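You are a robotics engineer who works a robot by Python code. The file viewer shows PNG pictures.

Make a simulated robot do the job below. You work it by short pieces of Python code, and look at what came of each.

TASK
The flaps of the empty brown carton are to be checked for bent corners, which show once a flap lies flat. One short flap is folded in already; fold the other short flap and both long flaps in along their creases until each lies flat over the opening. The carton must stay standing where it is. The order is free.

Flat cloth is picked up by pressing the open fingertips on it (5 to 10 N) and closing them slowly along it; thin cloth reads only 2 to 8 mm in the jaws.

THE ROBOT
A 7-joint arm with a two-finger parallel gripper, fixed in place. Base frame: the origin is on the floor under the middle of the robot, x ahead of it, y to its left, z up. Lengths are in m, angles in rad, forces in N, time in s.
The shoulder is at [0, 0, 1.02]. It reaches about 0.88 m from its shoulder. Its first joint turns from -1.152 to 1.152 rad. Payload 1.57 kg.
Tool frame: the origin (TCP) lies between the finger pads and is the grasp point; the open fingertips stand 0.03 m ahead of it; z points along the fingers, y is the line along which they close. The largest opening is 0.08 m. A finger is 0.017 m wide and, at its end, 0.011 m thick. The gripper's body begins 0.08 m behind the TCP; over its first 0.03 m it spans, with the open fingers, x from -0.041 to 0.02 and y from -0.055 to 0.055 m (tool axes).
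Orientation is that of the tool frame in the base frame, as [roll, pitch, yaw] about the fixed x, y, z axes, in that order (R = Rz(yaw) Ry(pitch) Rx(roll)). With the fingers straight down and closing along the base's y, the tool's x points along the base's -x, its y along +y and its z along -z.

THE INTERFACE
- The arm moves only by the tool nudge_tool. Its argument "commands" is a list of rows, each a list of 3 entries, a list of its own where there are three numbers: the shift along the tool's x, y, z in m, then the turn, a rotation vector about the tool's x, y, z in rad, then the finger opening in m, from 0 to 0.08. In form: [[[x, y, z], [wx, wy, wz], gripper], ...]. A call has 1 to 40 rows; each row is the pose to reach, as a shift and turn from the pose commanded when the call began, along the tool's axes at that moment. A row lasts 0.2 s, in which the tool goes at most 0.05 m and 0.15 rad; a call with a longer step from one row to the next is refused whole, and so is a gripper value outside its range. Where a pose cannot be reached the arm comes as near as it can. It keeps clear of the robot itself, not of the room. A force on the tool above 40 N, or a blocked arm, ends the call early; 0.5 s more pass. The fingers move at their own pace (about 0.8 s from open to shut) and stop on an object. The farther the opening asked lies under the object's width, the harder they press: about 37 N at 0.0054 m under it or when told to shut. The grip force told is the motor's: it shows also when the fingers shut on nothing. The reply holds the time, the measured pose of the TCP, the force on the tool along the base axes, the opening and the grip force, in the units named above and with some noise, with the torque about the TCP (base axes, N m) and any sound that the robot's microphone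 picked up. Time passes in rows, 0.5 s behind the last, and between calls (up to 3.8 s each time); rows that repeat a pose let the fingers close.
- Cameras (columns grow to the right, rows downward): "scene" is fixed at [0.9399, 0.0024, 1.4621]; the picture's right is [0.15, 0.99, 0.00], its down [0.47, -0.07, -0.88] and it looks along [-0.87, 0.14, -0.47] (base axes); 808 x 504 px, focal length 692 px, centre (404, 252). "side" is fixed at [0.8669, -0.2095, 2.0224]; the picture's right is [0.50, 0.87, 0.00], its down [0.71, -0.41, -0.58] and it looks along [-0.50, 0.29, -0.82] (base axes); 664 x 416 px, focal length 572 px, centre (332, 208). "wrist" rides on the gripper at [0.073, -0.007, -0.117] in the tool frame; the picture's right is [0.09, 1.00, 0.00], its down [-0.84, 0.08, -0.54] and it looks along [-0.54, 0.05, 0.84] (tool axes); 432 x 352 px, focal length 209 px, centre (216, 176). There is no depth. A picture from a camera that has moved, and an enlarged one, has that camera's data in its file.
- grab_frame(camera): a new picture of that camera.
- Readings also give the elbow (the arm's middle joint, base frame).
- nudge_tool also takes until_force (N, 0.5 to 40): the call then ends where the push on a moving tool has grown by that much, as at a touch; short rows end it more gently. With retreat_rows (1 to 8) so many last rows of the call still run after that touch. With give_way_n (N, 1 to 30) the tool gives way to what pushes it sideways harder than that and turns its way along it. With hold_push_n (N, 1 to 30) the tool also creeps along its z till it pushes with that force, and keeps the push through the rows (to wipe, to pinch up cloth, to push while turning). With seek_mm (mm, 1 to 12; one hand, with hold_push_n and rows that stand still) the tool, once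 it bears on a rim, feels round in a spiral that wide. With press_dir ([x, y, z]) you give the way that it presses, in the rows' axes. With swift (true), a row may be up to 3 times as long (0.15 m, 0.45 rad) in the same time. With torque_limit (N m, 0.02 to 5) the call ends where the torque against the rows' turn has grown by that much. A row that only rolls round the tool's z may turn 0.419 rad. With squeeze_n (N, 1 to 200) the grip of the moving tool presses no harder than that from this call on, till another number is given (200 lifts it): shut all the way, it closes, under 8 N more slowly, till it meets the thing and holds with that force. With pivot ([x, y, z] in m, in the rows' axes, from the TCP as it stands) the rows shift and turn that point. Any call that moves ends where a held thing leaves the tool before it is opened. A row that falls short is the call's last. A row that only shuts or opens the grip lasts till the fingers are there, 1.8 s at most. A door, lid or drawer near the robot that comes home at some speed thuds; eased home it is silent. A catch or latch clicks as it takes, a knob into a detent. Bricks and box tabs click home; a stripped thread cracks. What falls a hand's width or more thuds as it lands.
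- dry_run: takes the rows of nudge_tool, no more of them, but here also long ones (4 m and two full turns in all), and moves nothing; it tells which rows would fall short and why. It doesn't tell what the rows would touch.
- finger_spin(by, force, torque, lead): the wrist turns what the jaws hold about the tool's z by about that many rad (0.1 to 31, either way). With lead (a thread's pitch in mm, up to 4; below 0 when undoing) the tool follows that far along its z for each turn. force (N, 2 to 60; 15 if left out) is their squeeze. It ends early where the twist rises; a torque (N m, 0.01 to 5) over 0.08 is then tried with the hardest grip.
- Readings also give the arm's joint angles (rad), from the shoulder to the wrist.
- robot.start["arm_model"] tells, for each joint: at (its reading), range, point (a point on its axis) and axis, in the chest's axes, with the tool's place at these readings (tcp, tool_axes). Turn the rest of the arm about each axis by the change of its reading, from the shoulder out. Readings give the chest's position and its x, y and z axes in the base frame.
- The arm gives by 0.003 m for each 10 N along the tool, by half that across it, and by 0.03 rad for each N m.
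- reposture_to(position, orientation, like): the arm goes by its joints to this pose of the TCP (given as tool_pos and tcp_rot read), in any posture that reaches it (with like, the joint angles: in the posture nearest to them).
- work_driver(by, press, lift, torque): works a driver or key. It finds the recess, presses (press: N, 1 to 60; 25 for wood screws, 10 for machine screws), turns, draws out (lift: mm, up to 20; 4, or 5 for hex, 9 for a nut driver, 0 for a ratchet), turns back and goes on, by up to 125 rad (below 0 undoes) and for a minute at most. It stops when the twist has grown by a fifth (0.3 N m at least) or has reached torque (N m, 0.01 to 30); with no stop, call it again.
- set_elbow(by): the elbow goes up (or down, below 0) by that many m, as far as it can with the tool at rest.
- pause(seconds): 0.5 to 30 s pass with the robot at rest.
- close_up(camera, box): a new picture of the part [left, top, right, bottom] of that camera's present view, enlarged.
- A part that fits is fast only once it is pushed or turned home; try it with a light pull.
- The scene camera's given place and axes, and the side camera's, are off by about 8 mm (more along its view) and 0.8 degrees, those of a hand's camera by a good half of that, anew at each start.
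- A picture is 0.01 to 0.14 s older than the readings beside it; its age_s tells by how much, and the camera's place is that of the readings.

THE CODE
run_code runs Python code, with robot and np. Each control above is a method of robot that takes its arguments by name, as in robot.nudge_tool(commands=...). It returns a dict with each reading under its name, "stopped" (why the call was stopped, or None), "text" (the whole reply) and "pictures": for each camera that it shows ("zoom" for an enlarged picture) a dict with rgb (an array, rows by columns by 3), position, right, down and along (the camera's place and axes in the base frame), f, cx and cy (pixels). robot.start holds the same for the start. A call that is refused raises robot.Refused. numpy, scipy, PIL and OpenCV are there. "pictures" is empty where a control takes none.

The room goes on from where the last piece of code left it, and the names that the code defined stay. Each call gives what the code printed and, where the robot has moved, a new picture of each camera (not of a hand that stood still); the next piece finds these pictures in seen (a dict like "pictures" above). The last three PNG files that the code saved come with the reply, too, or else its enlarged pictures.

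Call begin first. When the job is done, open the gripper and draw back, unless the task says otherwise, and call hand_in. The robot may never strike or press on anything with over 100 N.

Request:
begin()

```text
The code runs in /workdir/runs/start0.
time_s: 0.0
tool_pos: [0.3339, 0.2074, 1.1923]
tcp_rot: [-3.141, 0.001, 3.141]
force: [-0.2, 0.3, -0.1]
moment: [-0.03, 0.0, -0.02]
finger_gap: 0.08
grip_force: 0.1
joint angles: [-0.559, 0.195, 0.014, 1.333, 0.0, 1.599, 0.559]
elbow: [0.0854, 0.0555, 1.3741]
chest position: [0.0001, -0.0001, 1.0199]
chest axes: [[1.0, 0.0, 0.0], [0.0, 1.0, 0.0], [0.0, 0.0, 1.0]]
at 0 s; pictures: scene, wrist, side
```

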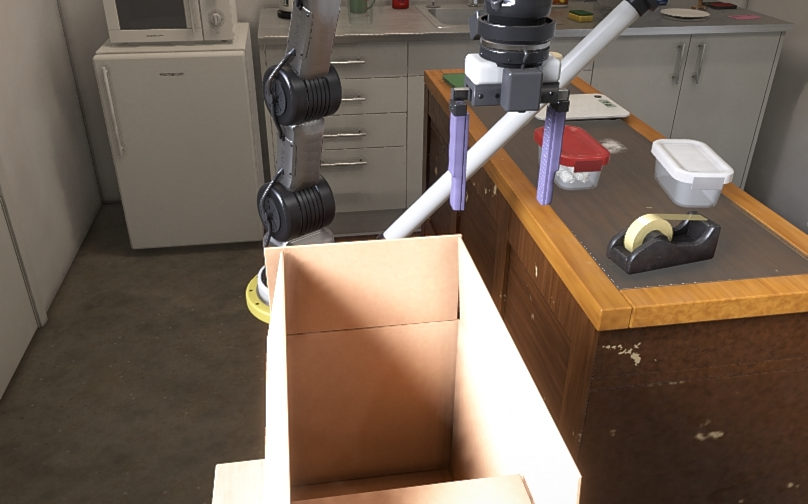

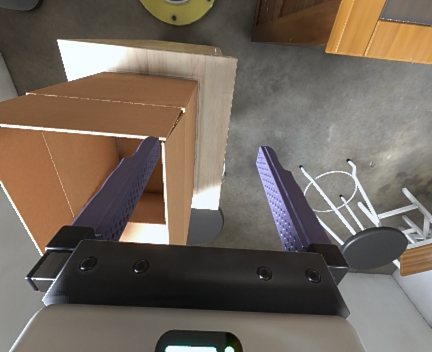

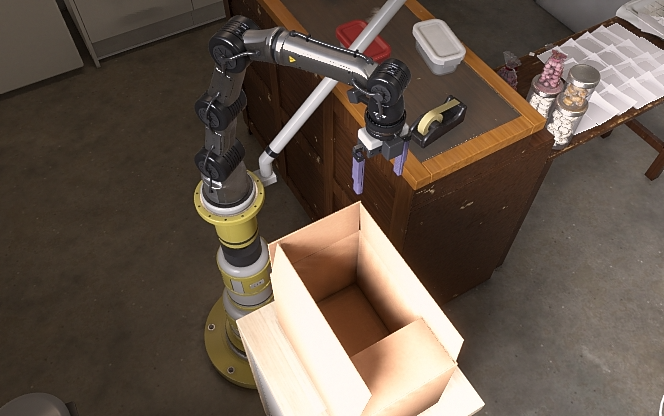

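```python
print(robot.start.keys())
print(robot.start['arm_model'])
for k,p in robot.start['pictures'].items():
    print(k,{a:b for a,b in p.items() if a!='rgb'})
from PIL import Image
for k,p in robot.start['pictures'].items():
    im=Image.fromarray(p['rgb']); im.resize((im.width*2,im.height*2),Image.LANCZOS).save(k+'0.png')
```

```text
dict_keys(['stopped', 'text', 'time_s', 'tool_pos', 'tcp_rot', 'force', 'moment', 'finger_gap', 'grip_force', 'joint angles', 'elbow', 'chest position', 'chest axes', 'pictures', 'arm_model'])
{'at': [-0.55833, 0.1953, 0.01396, 1.33291, 0.00017, 1.5989, 0.55816], 'range': [[-1.11701, 1.11701], [-1.46608, 2.05949], [-0.45379, 1.65806], [0.03491, 2.56563], [-2.86234, 2.86234], [-2.00713, 2.00713], [-3.00197, 3.00197]], 'point': [[0.0, 0.0, -0.118], [0.0, 0.0, 0.0], [0.0304, 0.019, 0.1813], [0.0867, 0.0542, 0.3561], [0.1648, 0.103, 0.3874], [0.3322, 0.2075, 0.3931], [0.3323, 0.2075, 0.3271]], 'axis': [[0.0, 0.0, -1.0], [-0.5298, 0.8481, 0.0], [-0.5298, 0.8481, 0.0], [-0.5298, 0.8481, 0.0], [0.8478, 0.5296, 0.0287], [-0.5298, 0.8481, 0.0001], [0.0004, 0.0003, -1.0]], 'slides': [False, False, False, False, False, False, False], 'tcp': [0.3323, 0.2076, 0.1721], 'tool_axes': [[-1.0, -0.0002, -0.0004], [-0.0002, 1.0, 0.0003], [0.0004, 0.0003, -1.0]]}
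scene {'position': array([0.9399, 0.0024, 1.4621]), 'right': array([0.1533, 0.9882, 0.    ]), 'down': array([ 0.4659, -0.0723, -0.8819]), 'along': array([-0.8714,  0.1352, -0.4715]), 'f': 692.4, 'cx': 404.0, 'cy': 252.0, 'age_s': 0.065}
wrist {'position': array([0.2593, 0.2002, 1.3096]), 'right': array([-0.0931,  0.9956,  0.0016]), 'down': array([0.8366, 0.0774, 0.5423]), 'along': array([ 0.5398,  0.0519, -0.8402]), 'f': 209.3, 'cx': 216.0, 'cy': 176.0, 'age_s': 0.043}
side {'position': array([ 0.8669, -0.2095,  2.0224]), 'right': array([0.499 , 0.8666, 0.    ]), 'down': array([ 0.7087, -0.4081, -0.5755]), 'along': array([-0.4987,  0.2871, -0.8178]), 'f': 571.5, 'cx': 332.0, 'cy': 208.0, 'age_s': 0.067}
at 0 s; pictures: scene0.png, wrist0.png, side0.png
```

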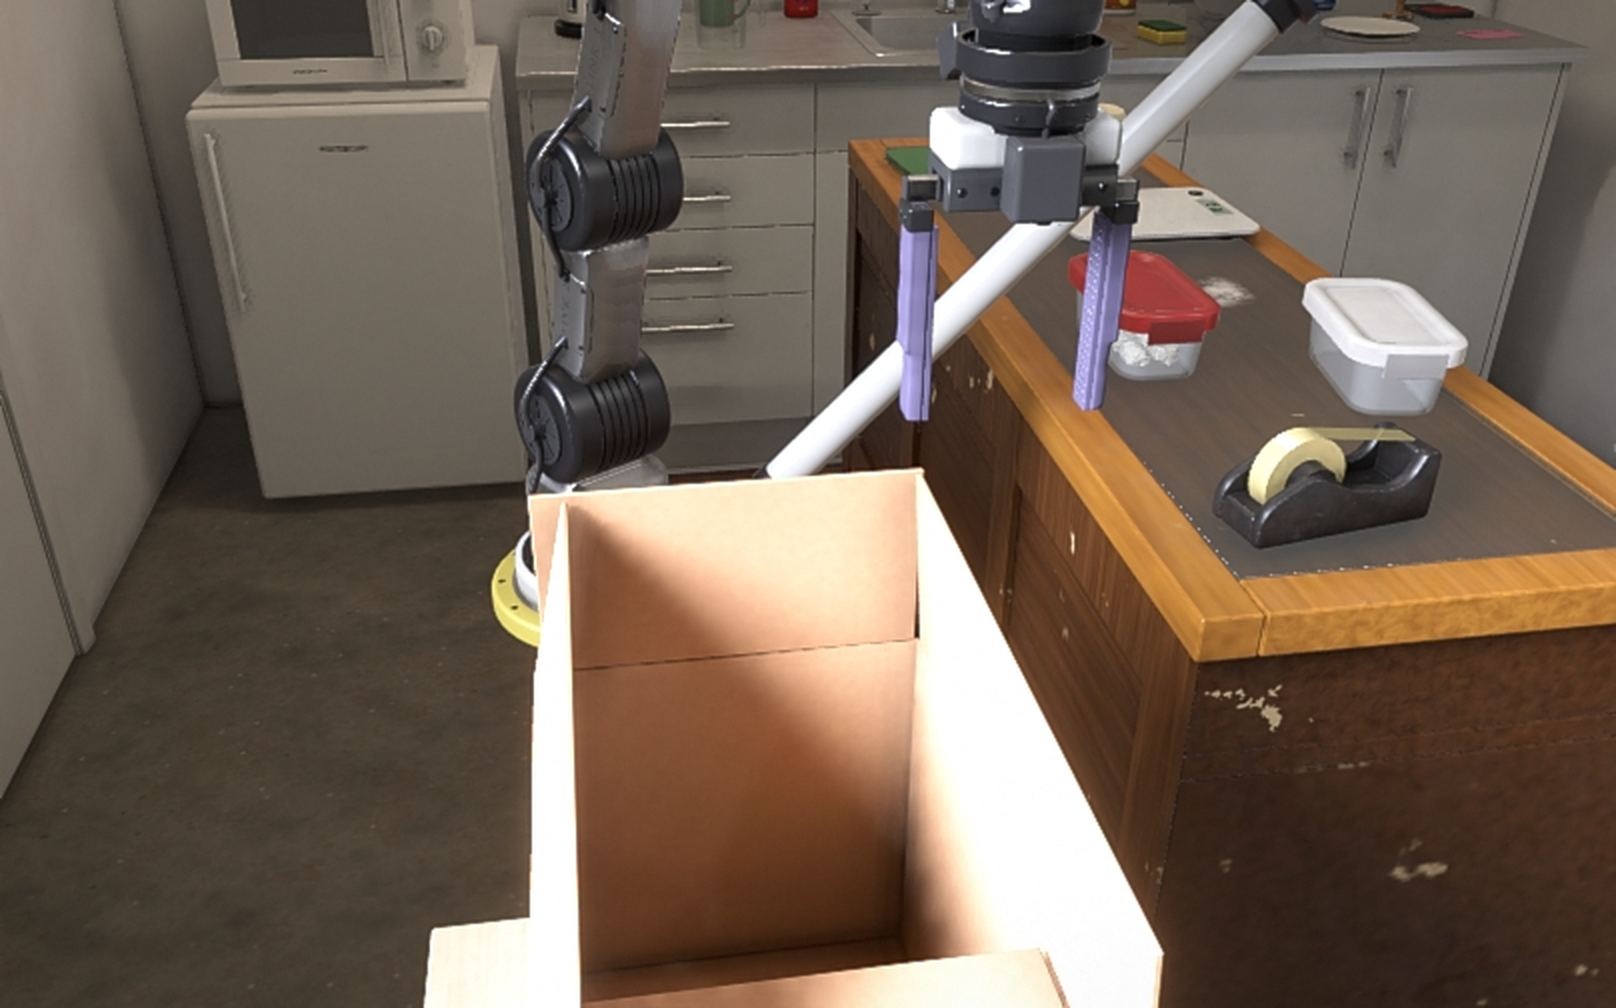

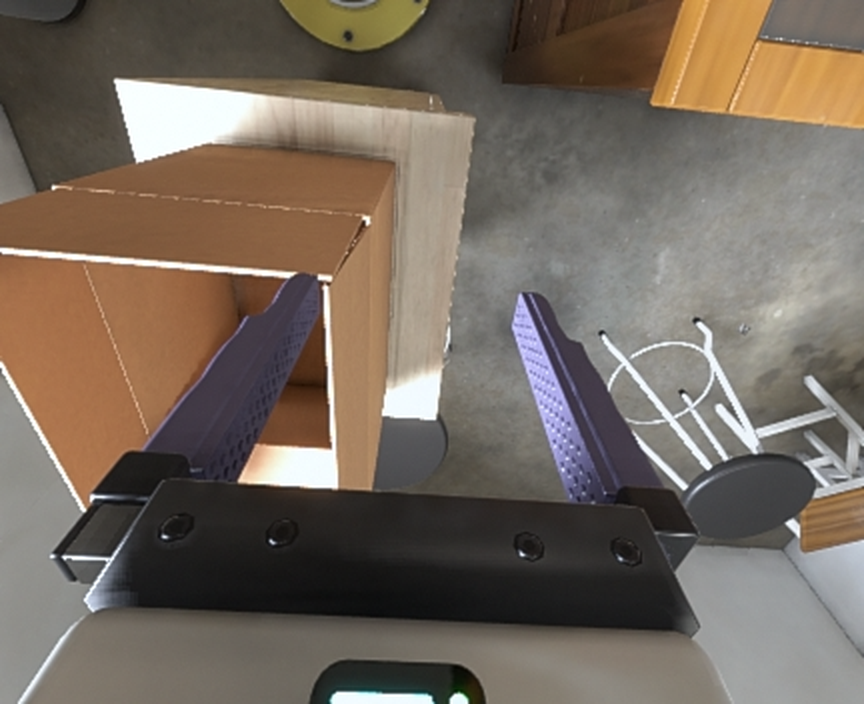

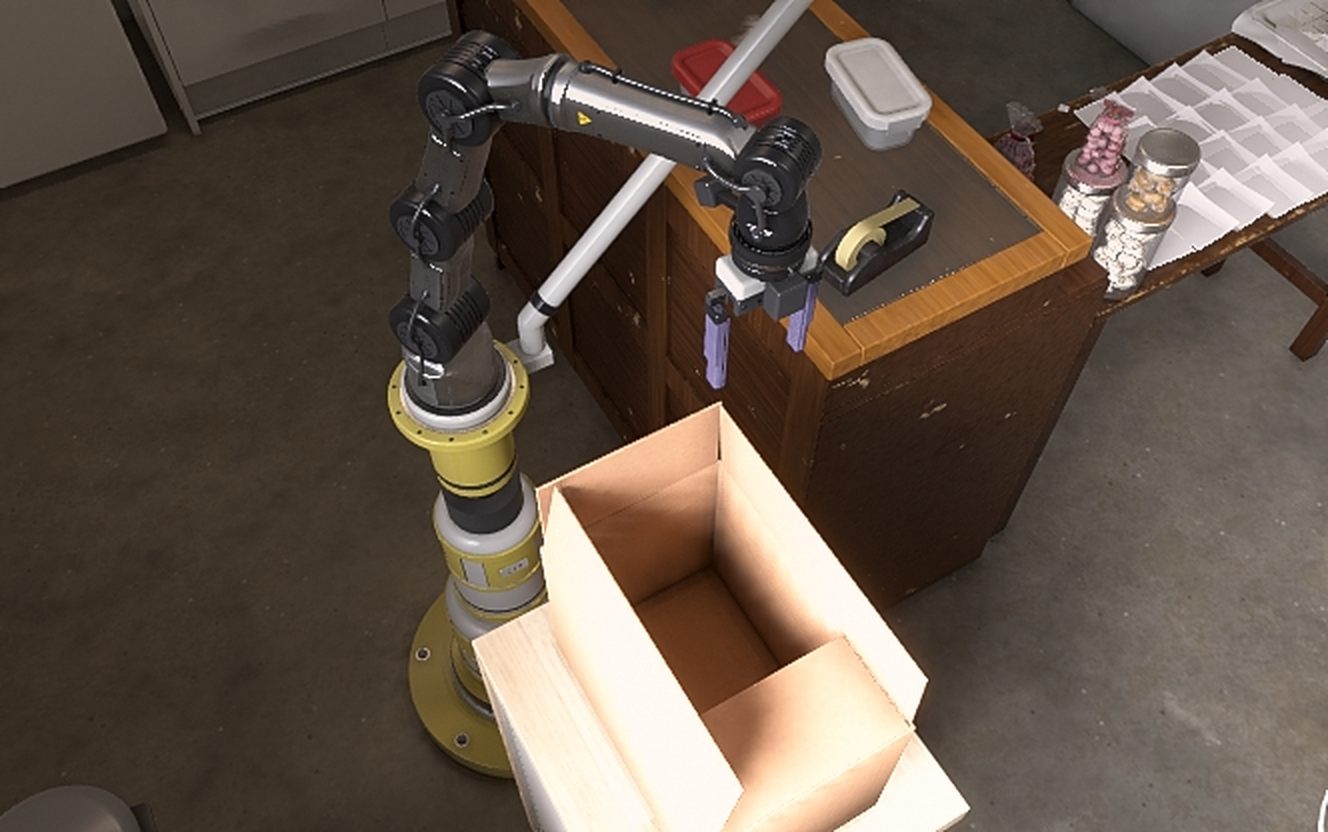

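```python
P0=robot.start['pictures']
def ray(p,u,v):
    d=np.array(p['along'])+np.array(p['right'])*(u-p['cx'])/p['f']+np.array(p['down'])*(v-p['cy'])/p['f']
    return np.array(p['position']),d/np.linalg.norm(d)
def tri(obs):
    A=np.zeros((3,3));b=np.zeros(3);R=[]
    for p,u,v in obs:
        o,d=ray(p,u,v);M=np.eye(3)-np.outer(d,d);A+=M;b+=M@o;R.append((o,M))
    x=np.linalg.solve(A,b)
    return x.round(4),[round(float(np.linalg.norm(M@(x-o))),4) for o,M in R]
def proj(p,x):
    d=np.array(x)-p['position'];z=d@p['along']
    return np.array([p['cx']+p['f']*(d@p['right'])/z,p['cy']+p['f']*(d@p['down'])/z])
def atz(p,u,v,z):
    o,d=ray(p,u,v);return (o+d*(z-o[2])/d[2]).round(4)
S,D,W=P0['scene'],P0['side'],P0['wrist']
pts={'short top R':[(S,920,469),(D,720,403),(W,331,277)],
'short top L':[(S,530,495),(D,537,489)],
'crease nearR':[(S,917,638),(D,719,459),(W,368,218)],
'L near top':[(S,565,503),(D,557,487)],
'R far top':[(S,1161,950),(D,927,680)],
'fold free R':[(S,1043,950),(D,843,636)],
'table nearL':[(S,432,929),(D,473,640),(W,115,79)],
'in bottom nearR':[(S,900,937),(D,712,566)],
}
for k,v in pts.items(): print(k,tri([(p,u/2,w/2) for p,u,w in v]))
z=robot.close_up(camera='side',box=[220,180,500,416]);Image.fromarray(z['pictures']['zoom']['rgb']).save('a.png')
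print({a:b for a,b in z['pictures']['zoom'].items() if a!='rgb'},z['pictures']['zoom']['rgb'].shape)
z=robot.close_up(camera='scene',box=[200,210,620,504]);Image.fromarray(z['pictures']['zoom']['rgb']).save('b.png')
```

```text
short top R (array([0.3353, 0.1576, 1.1419]), [0.0083, 0.0074, 0.0065])
short top L (array([ 0.3513, -0.0406,  1.1583]), [0.0024, 0.0024])
crease nearR (array([0.3362, 0.1604, 1.0416]), [0.0077, 0.0068, 0.0067])
L near top (array([ 0.3571, -0.0242,  1.1559]), [0.002, 0.002])
R far top (array([0.6671, 0.1471, 1.1599]), [0.0007, 0.0007])
fold free R (array([0.5731, 0.1482, 1.0629]), [0.0018, 0.0018])
table nearL (array([ 0.2847, -0.125 ,  0.8146]), [0.0131, 0.0072, 0.0115])
in bottom nearR (array([0.3669, 0.1432, 0.8627]), [0.0022, 0.0022])
{'position': array([ 0.8669, -0.2095,  2.0224]), 'right': array([0.499 , 0.8666, 0.    ]), 'down': array([ 0.7087, -0.4081, -0.5755]), 'along': array([-0.4987,  0.2871, -0.8178]), 'f': 1007.3, 'cx': 282.6, 'cy': 49.4, 'age_s': 0.067} (416, 664, 3)
at 0 s; pictures: a.png, b.png
```

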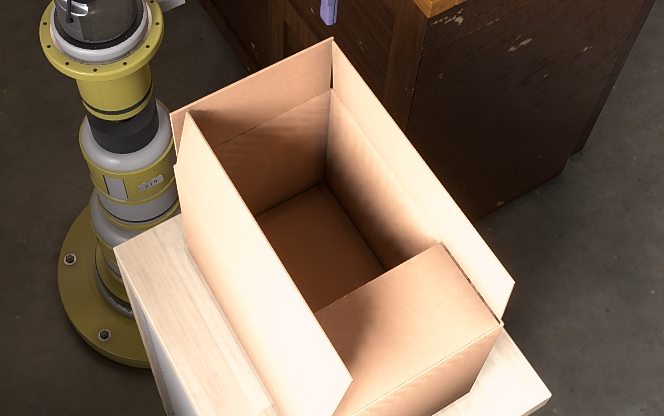

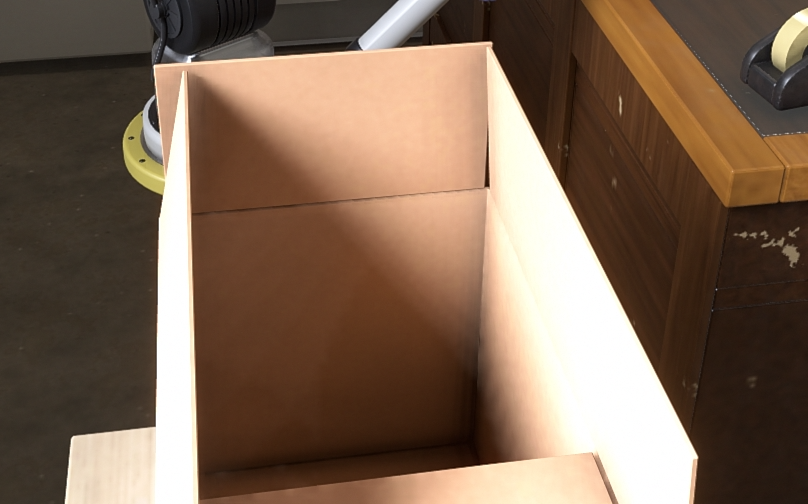

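```python
from scipy.spatial.transform import Rotation as Rot, Slerp
st={'r':robot.start}
def cur():
    r=st['r'];return np.array(r['tool_pos']),Rot.from_euler('xyz',r['tcp_rot'])
RD=Rot.from_matrix(np.array([[-1,0,0],[0,1,0],[0,0,-1.]]))
st['cmd']=cur(); st['g']=0.08
def rows_for(poses,g,base=None):
    p0,R0=base or st['cmd']
    return [[list(map(float,R0.inv().apply(np.array(p)-p0))),list(map(float,(R0.inv()*R).as_rotvec())),float(g)] for p,R in poses]
def interp(wps,step=0.03,astep=0.1):
    p0,R0=st['cmd'];out=[]
    for p,R in wps:
        p=np.array(p,float)
        n=int(max(1,np.ceil(np.linalg.norm(p-p0)/step),np.ceil((R0.inv()*R).magnitude()/astep)))
        rv=(R0.inv()*R).as_rotvec()
        for i in range(1,n+1): out.append((p0+(p-p0)*i/n,R0*Rot.from_rotvec(rv*i/n)))
        p0,R0=p,R
    return out
def show(r):
    print('t',r['time_s'],'pos',r['tool_pos'],'rot',r['tcp_rot'],'F',r['force'],'M',r['moment'],'gap',r['finger_gap'],'stop',r['stopped'])
    for l in r['text'].split('\n'):
        if 'sound' in l or 'heard' in l: print(l)
def go(wps,g=None,step=0.03,astep=0.1,hold=0,quiet=False,**kw):
    if g is not None: st['g']=g
    poses=interp(wps,step,astep); poses+= [poses[-1]]*hold
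    while poses:
        ch,poses=poses[:40],poses[40:]
        r=robot.nudge_tool(commands=rows_for(ch,st['g']),**kw); st['r']=r
        if r['stopped']:
            st['cmd']=cur(); break
        st['cmd']=ch[-1]
        if np.linalg.norm(cur()[0]-ch[-1][0])>0.004:
            print('OFF',(cur()[0]-ch[-1][0]).round(4)); st['cmd']=cur(); break
    if not quiet: show(r)
    return r
def dry(wps,step=0.03,astep=0.1):
    poses=interp(wps,step,astep)
    if len(poses)>40: poses=[poses[i] for i in np.linspace(0,len(poses)-1,40).astype(int)]
    r=robot.dry_run(commands=rows_for(poses,st['g'])); print(r['text']); return r
def save(p,name,k=2):
    im=Image.fromarray(p['rgb']); im.resize((im.width*k,im.height*k),Image.LANCZOS).save(name)
r=go([((0.334,0.207,1.33),RD),((0.36,0.06,1.33),RD)],hold=2)
print(r['text'])
V1=r['pictures']
save(V1['wrist'],'w.png',3)
```

```text
OFF [-0.0278  0.1459 -0.037 ]
t 1.2 pos [0.3322, 0.2059, 1.293] rot [3.14, 0.002, 3.141] F [-0.1, 0.6, -0.3] M [0.02, 0.0, -0.02] gap 0.08 stop None
time_s: 1.2
tool_pos: [0.3322, 0.2059, 1.293]
tcp_rot: [3.14, 0.002, 3.141]
force: [-0.1, 0.6, -0.3]
moment: [0.02, 0.0, -0.02]
finger_gap: 0.08
grip_force: 0.0
joint angles: [-0.555, 0.382, -0.141, 0.89, 0.0, 2.009, 0.555]
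elbow: [0.1207, 0.0744, 1.3642]
out of reach, approached as far as the arm can: row 4 (row 4: joint 6 at its end (1 is at the shoulder); short by 0.01 m and 0.0 rad)
joints allow a turn about the tool's z of: [2.443, -3.491]
chest position: [0.0001, -0.0001, 1.0199]
chest axes: [[1.0, 0.0, 0.0], [0.0, 1.0, 0.0], [0.0, 0.0, 1.0]]
Traceback (most recent call last):
  File "code3", line 46, in <module>
    save(V1['wrist'],'w.png',3)
         ~~^^^^^^^^^
KeyError: 'wrist'
at 1 s; pictures: scene, wrist, side
```

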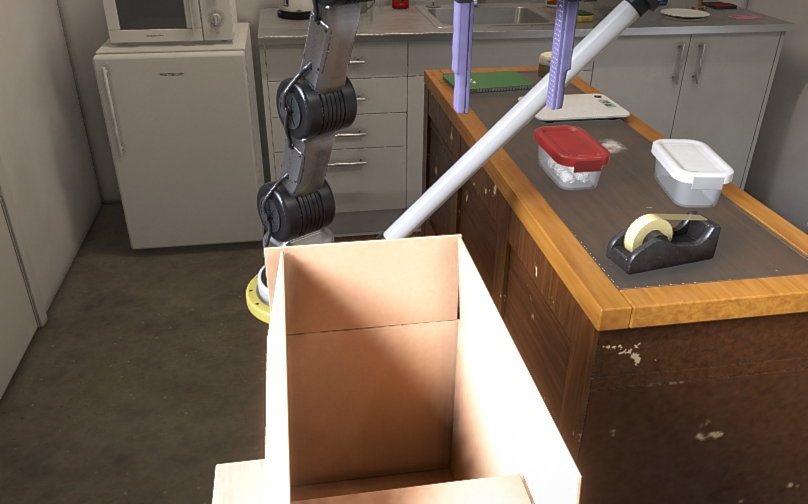

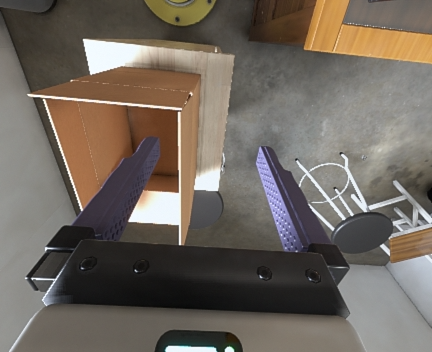

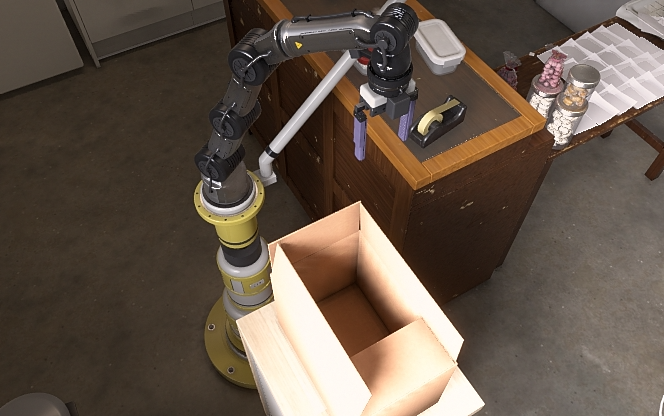

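```python
def pic(c='wrist'):
    return robot.grab_frame(camera=c)['pictures'][c]
def zoom(c,box):
    return robot.close_up(camera=c,box=list(box))['pictures']['zoom']
V1=dict(seen)
save(V1['wrist'],'w1.png',3)
r=go([((0.334,0.2,1.26),RD),((0.34,0.06,1.26),RD)],hold=2)
V2={c:pic(c) for c in ['wrist','scene','side']}; T2=cur()
save(V2['wrist'],'w2.png',3)
r=go([((0.34,-0.10,1.26),RD)],hold=2)
V3={c:pic(c) for c in ['wrist','scene','side']}; T3=cur()
save(V3['wrist'],'w3.png',3)
```

```text
t 3.1 pos [0.3403, 0.0621, 1.2588] rot [3.14, 0.001, 3.141] F [0.3, 1.4, 0.3] M [-0.01, -0.01, 0.01] gap 0.08 stop None
t 4.8 pos [0.34, -0.0983, 1.2581] rot [3.14, 0.001, 3.141] F [0.0, -0.5, -0.5] M [-0.02, 0.01, 0.0] gap 0.08 stop None
at 5 s; pictures: scene, wrist, side, w1.png, w2.png, w3.png
```

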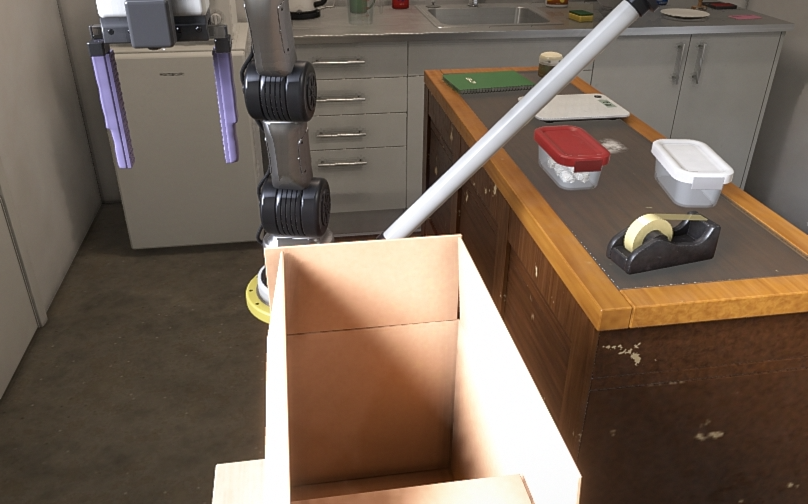

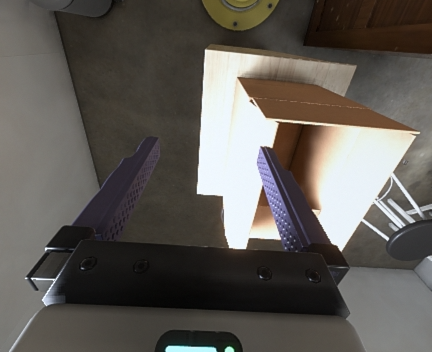

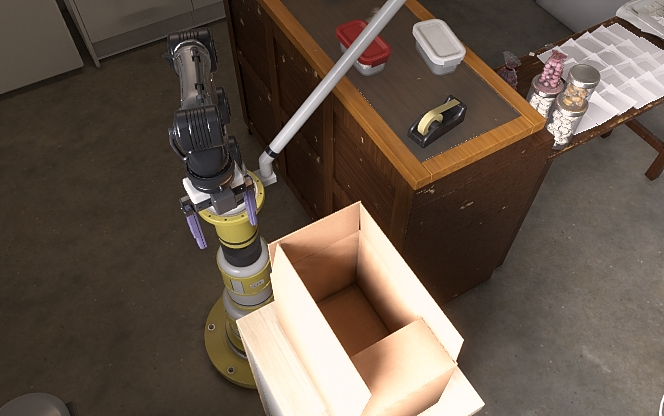

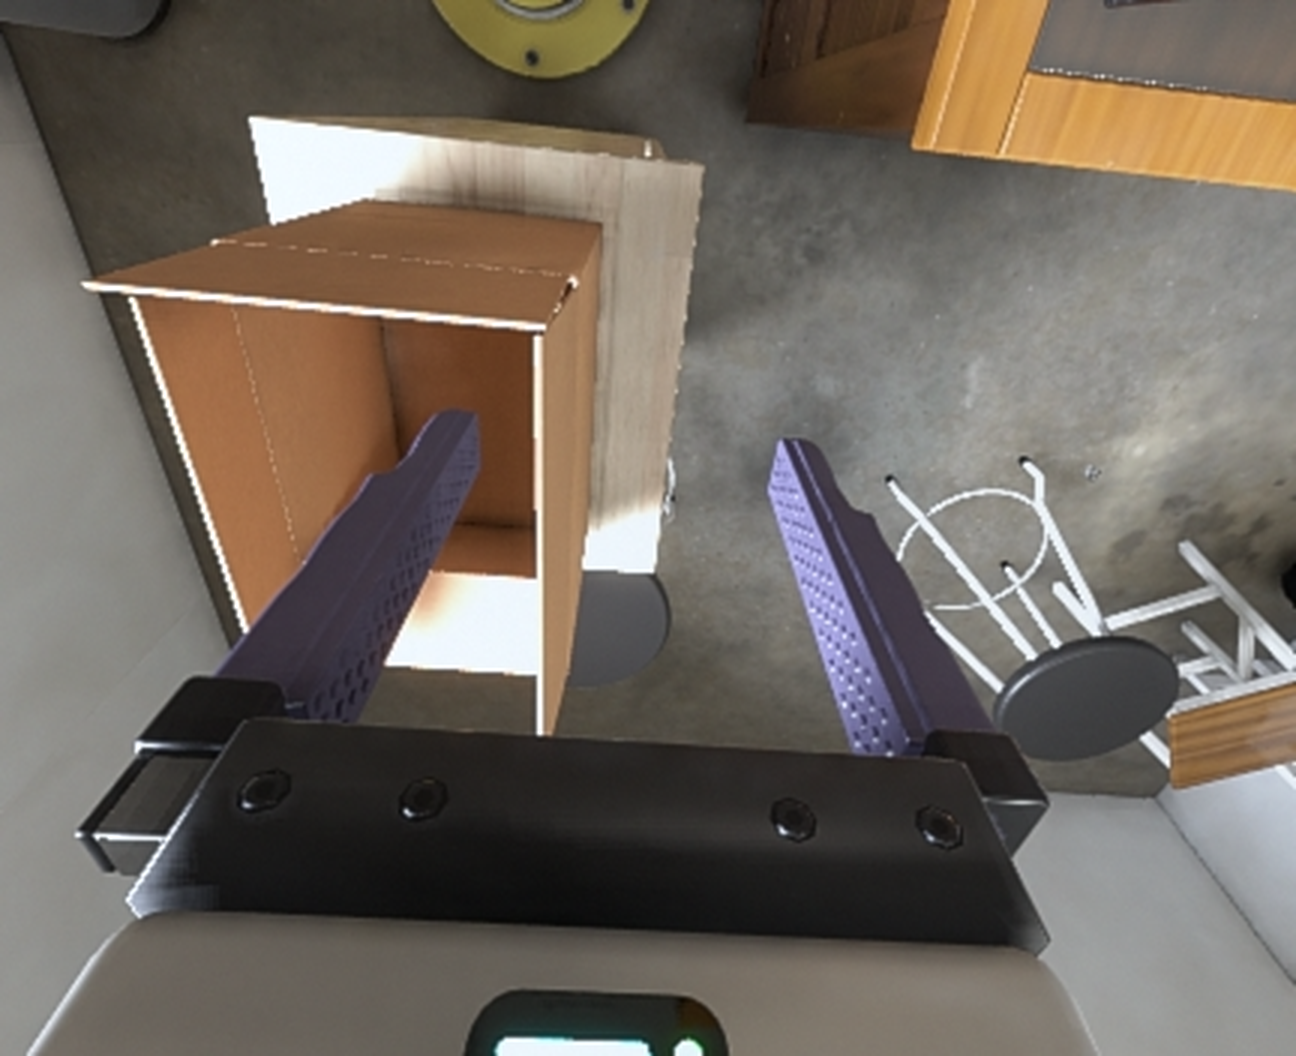

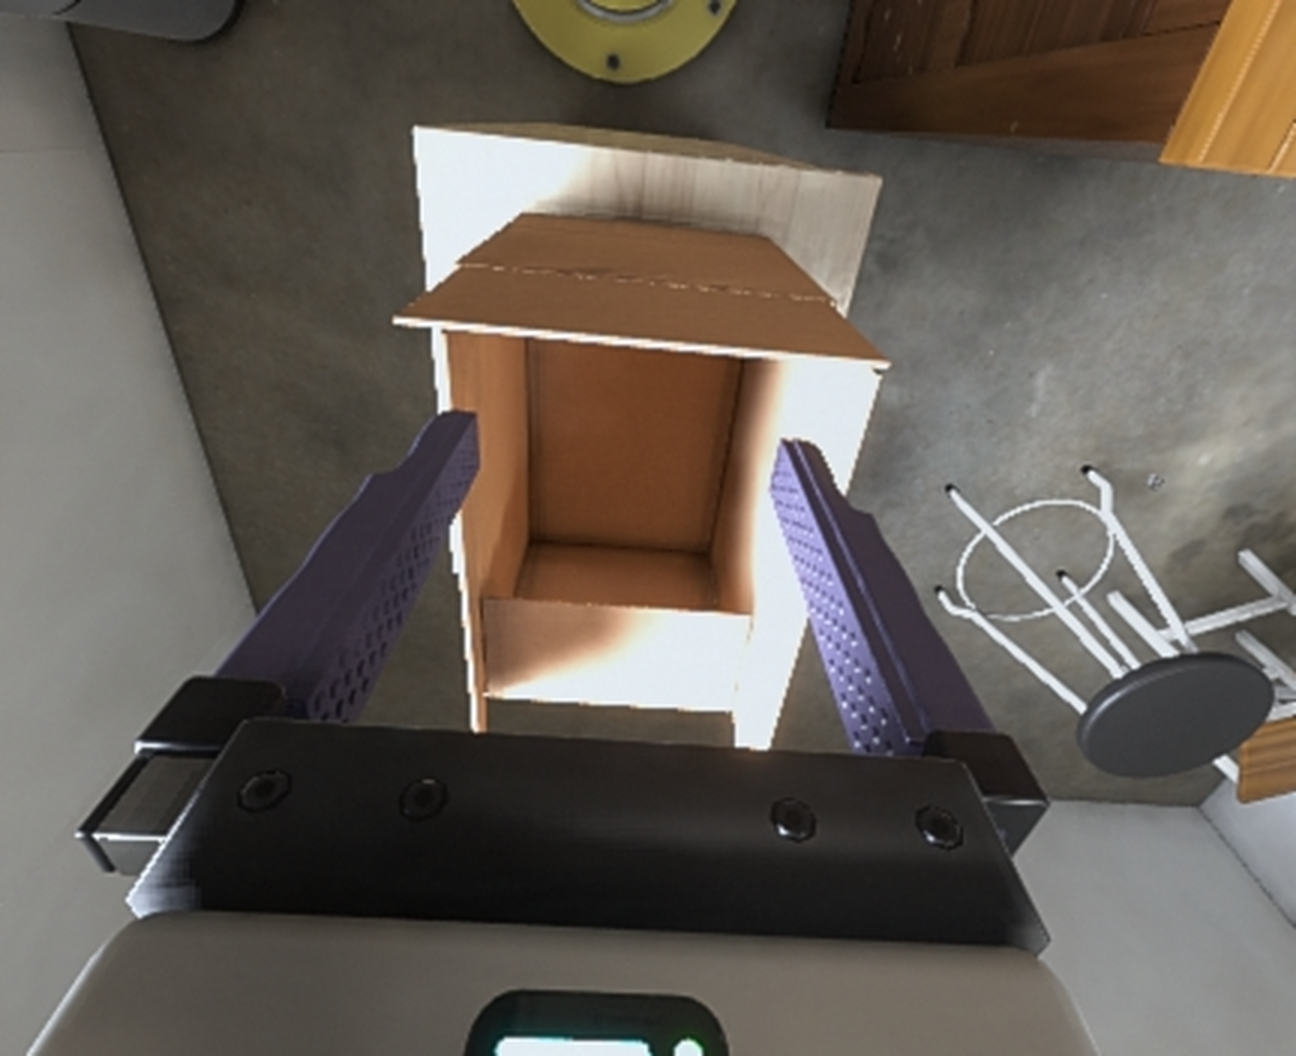

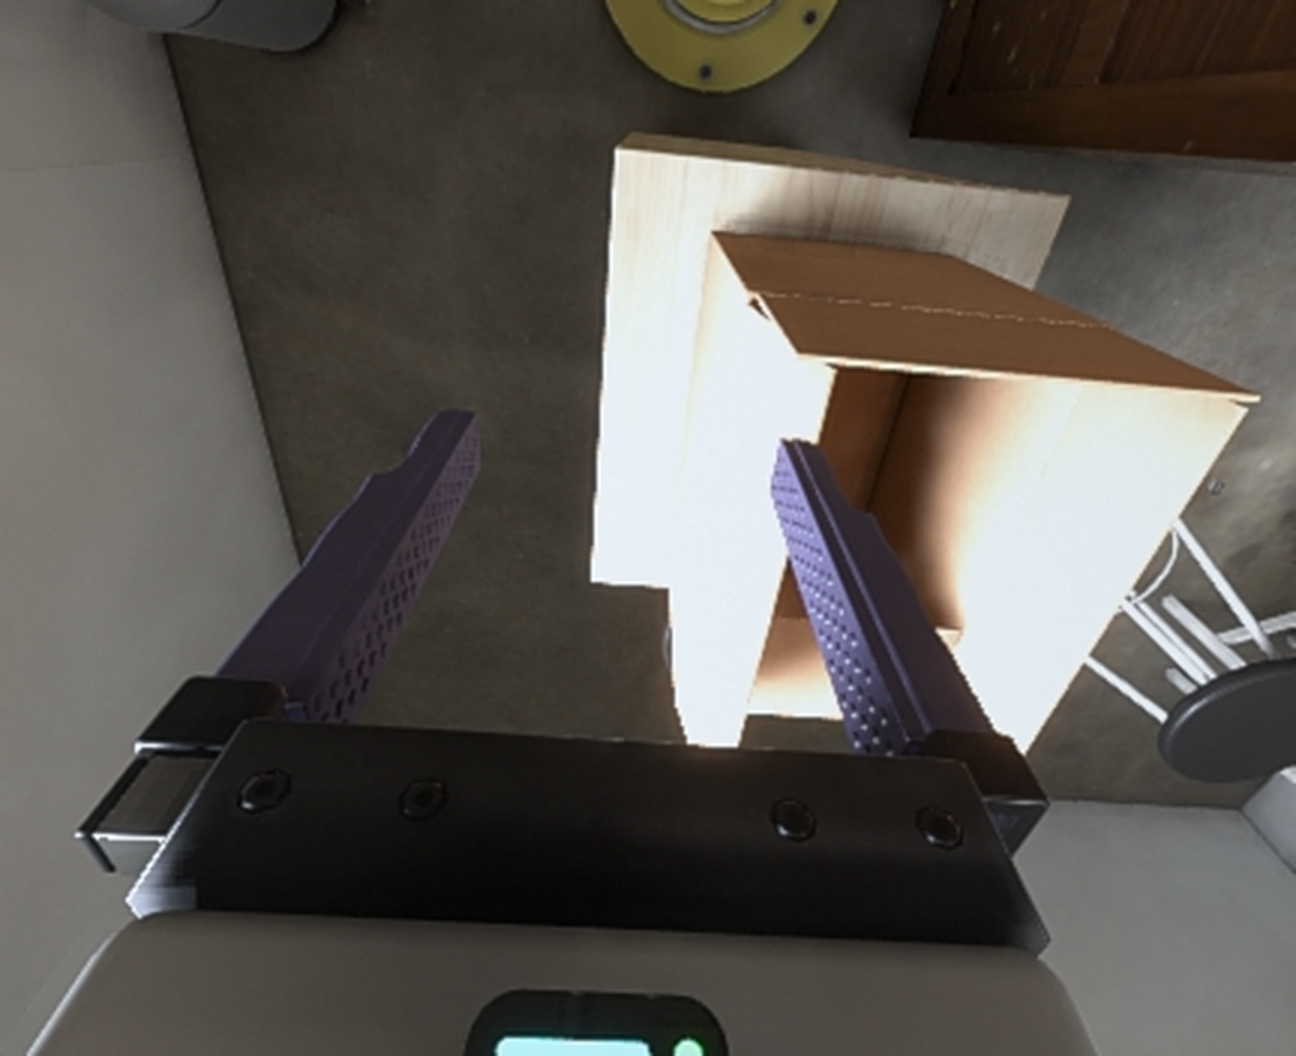

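```python
W1,W2,W3=V1['wrist'],V2['wrist'],V3['wrist']
pts={'short top R':[(W1,545,328),(W2,889,364),(W3,1259,399),(W,331*1.5,277*1.5)],
'short top L':[(W1,83,286),(W2,394,320),(W3,799,356)],
'crease R':[(W1,577,278),(W2,835,301),(W3,1112,326),(W,368*1.5,218*1.5)],
'crease L':[(W1,212,242),(W2,457,264),(W3,755,293),(W,53*1.5,187*1.5)],
'L near top':[(W1,133,298),(W2,437,329),(W3,833,369)],
'R near top':[(W1,538,335),(W2,880,371),(W3,1246,406)],
'bottom R':[(W1,601,224),(W2,769,237),(W3,950,255),(W,395*1.5,161*1.5)],
'bottom L':[(W1,368,199),(W2,522,213),(W3,713,232),(W,210*1.5,144*1.5)],
'table L':[(W1,249,117),(W2,414,127),(W3,616,148),(W,115*1.5,79*1.5)],
'table R':[(W1,704,165),(W2,882,177),(W3,1070,196),(W,474*1.5,116*1.5)],
'fold free R':[(W2,751,615),(W3,962,630)],
}
X={}
for k,v in pts.items():
    X[k],e=tri([(p,u/3,w/3) for p,u,w in v]);print(k,X[k],e, (proj(S,X[k])*2).round(),(proj(D,X[k])*2).round())
for n,(u,v) in {'far crease L':(485,695),'far crease R':(733,711),'fold free L':(484,598),'fold free R':(751,615)}.items():
    print(n,atz(W2,u/3,v/3,1.03),atz(W2,u/3,v/3,1.04))
```

```text
short top R [0.3411 0.1606 1.1248] [0.001, 0.0007, 0.0002, 0.0005] [935. 518.] [724. 409.]
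short top L [ 0.3408 -0.038   1.1267] [0.0011, 0.0007, 0.0006] [538. 544.] [539. 496.]
crease R [0.3404 0.1648 1.0182] [0.001, 0.001, 0.0013, 0.0012] [934. 689.] [723. 466.]
crease L [ 0.3393 -0.0406  1.0222] [0.0016, 0.0009, 0.0003, 0.0009] [551. 716.] [546. 550.]
L near top [ 0.3451 -0.0221  1.1226] [0.0015, 0.002, 0.0007] [571. 553.] [557. 494.]
R near top [0.3447 0.1577 1.1245] [0.0009, 0.001, 0.0002] [931. 522.] [724. 413.]
bottom R [0.3394 0.1658 0.79  ] [0.0012, 0.0007, 0.0003, 0.0007] [919. 988.] [715. 567.]
bottom L [ 0.3406 -0.0428  0.7854] [0.0012, 0.002, 0.0009, 0.0006] [ 582. 1036.] [562. 650.]
table L [ 0.2869 -0.1287  0.7883] [0.001, 0.0006, 0.0005, 0.0009] [442. 981.] [474. 646.]
table R [0.2862 0.2503 0.7878] [0.0008, 0.0002, 0.0002, 0.0009] [1026.  913.] [751. 505.]
fold free R [0.5643 0.1588 1.0227] [0.0002, 0.0002] [1050. 1005.] [843. 640.]
far crease L [ 0.6588 -0.039   1.03  ] [ 0.6475 -0.0363  1.04  ]
far crease R [0.6598 0.1604 1.03  ] [0.6485 0.1573 1.04  ]
fold free L [ 0.5593 -0.035   1.03  ] [ 0.5508 -0.0324  1.04  ]
fold free R [0.5579 0.1566 1.03  ] [0.5495 0.1536 1.04  ]
at 5 s; pictures: none, as the robot has not moved
```

```python
from scipy.optimize import least_squares
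def adj(p,x):
    R=Rot.from_rotvec(x[3:]);q=dict(p);q['position']=np.array(p['position'])+x[:3]
    for k in('right','down','along'):q[k]=R.apply(p[k])
    return q
def tips(T): 
    return [T[0]+T[1].apply([0,s*0.0455,0.03]) for s in(-1,1)]
T0=(np.array(robot.start['tool_pos']),Rot.from_euler('xyz',robot.start['tcp_rot']))
obsS=[(X['short top R'],920,469),(X['short top L'],530,495),(X['crease R'],919,638),(X['L near top'],565,503),(X['fold free R'],1043,950),(X['table L'],432,929),(tips(T0)[0],915,417),(tips(T0)[1],1088,406),(tips(T3)[0],250,333),(tips(T3)[1],463,323)]
obsD=[(X['short top R'],720,403),(X['short top L'],537,489),(X['crease R'],720,459),(X['L near top'],557,487),(X['fold free R'],843,636),(X['table L'],473,640),(tips(T0)[0],716,385),(tips(T0)[1],796,348),(tips(T3)[0],404,494),(tips(T3)[1],507,446)]
CAL={}
for n,p,obs in(('scene',S,obsS),('side',D,obsD)):
    f=lambda x:np.concatenate([np.concatenate([proj(adj(p,x),a)-np.array([u,v])/2 for a,u,v in obs]),x[:3]/0.01,x[3:]/0.015])
    s=least_squares(f,np.zeros(6));CAL[n]=s.x;print(n,s.x.round(4),s.fun[:-6].round(1))
Sc,Dc=adj(S,CAL['scene']),adj(D,CAL['side'])
print('R far top',tri([(Sc,1161/2,950/2),(Dc,927/2,680/2)]))
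print('far crease R',atz(Dc,913/2,729/2,1.021),'L far top',atz(Dc,742/2,792/2,1.123))
dry([((0.5,0.02,1.22),RD),((0.5,0.02,1.14),RD),((0.5,-0.06,1.14),RD)])
```

```text
scene [-0.0013 -0.013   0.0158 -0.0013 -0.0488 -0.0306] [-1.2  3.5 -2.5  5.8 -1.8  1.8 -3.1  6.2 -3.7  0.7 -0.2  0.8  2.5 -6.4
  1.6 -7.6  4.6 -1.4  3.4 -3.3]
side [-0.0076  0.0125  0.0163 -0.0145 -0.0135 -0.0041] [-0.2  2.1 -0.6  3.4 -0.4  1.8 -1.6  3.5 -2.4  0.1  0.6  0.5  1.1 -3.1
  1.1 -3.9  2.  -2.2  0.5 -1.8]
R far top (array([0.6663, 0.1564, 1.1393]), [0.0022, 0.0022])
far crease R [0.6717 0.1661 1.021 ] L far top [ 0.6632 -0.0177  1.123 ]
every row is in reach
at 5 s; pictures: scene, wrist, side
```

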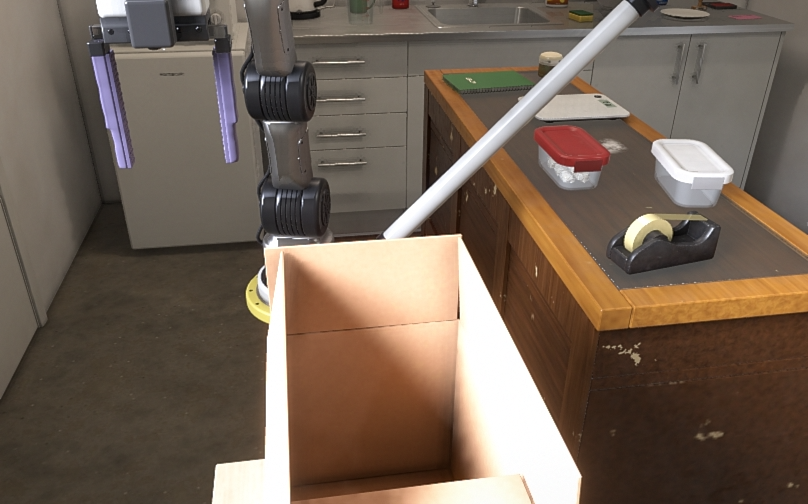

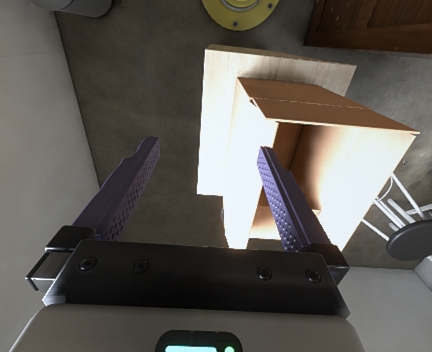

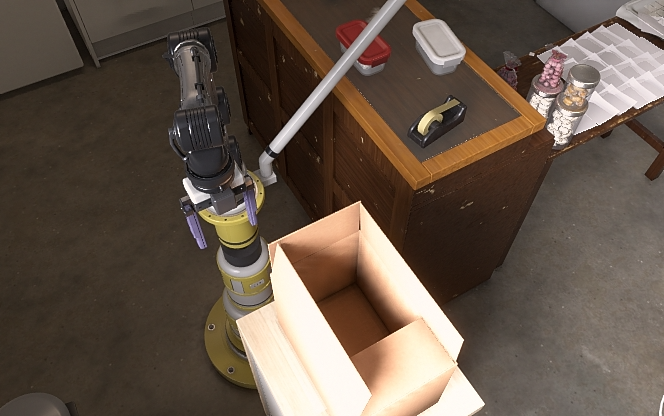

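```python
def RZ(a,R=RD): return Rot.from_rotvec([0,0,a])*R
def grab(): 
    return {c:pic(c) for c in ['wrist','scene','side']},cur()
dry([((0.46,-0.03,1.22),RZ(1.2))])
r=go([((0.46,-0.03,1.22),RZ(1.2))],hold=2)
V4,T4=grab(); save(V4['wrist'],'w4.png',3)
r=go([((0.46,0.06,1.22),RZ(0)),((0.46,0.14,1.22),RZ(-1.5))],hold=2)
V5,T5=grab(); save(V5['wrist'],'w5.png',3)
save(V5['scene'],'s5.png',2)
```

```text
every row is in reach
t 7.7 pos [0.4592, -0.0289, 1.2176] rot [3.138, -0.006, -1.94] F [0.4, -0.3, 0.2] M [0.01, -0.04, -0.02] gap 0.08 stop None
t 13.7 pos [0.4591, 0.1424, 1.218] rot [-3.14, 0.001, 1.643] F [-0.8, -0.5, 0.0] M [-0.02, 0.02, 0.01] gap 0.08 stop None
at 14 s; pictures: scene, wrist, side, w4.png, w5.png, s5.png
```

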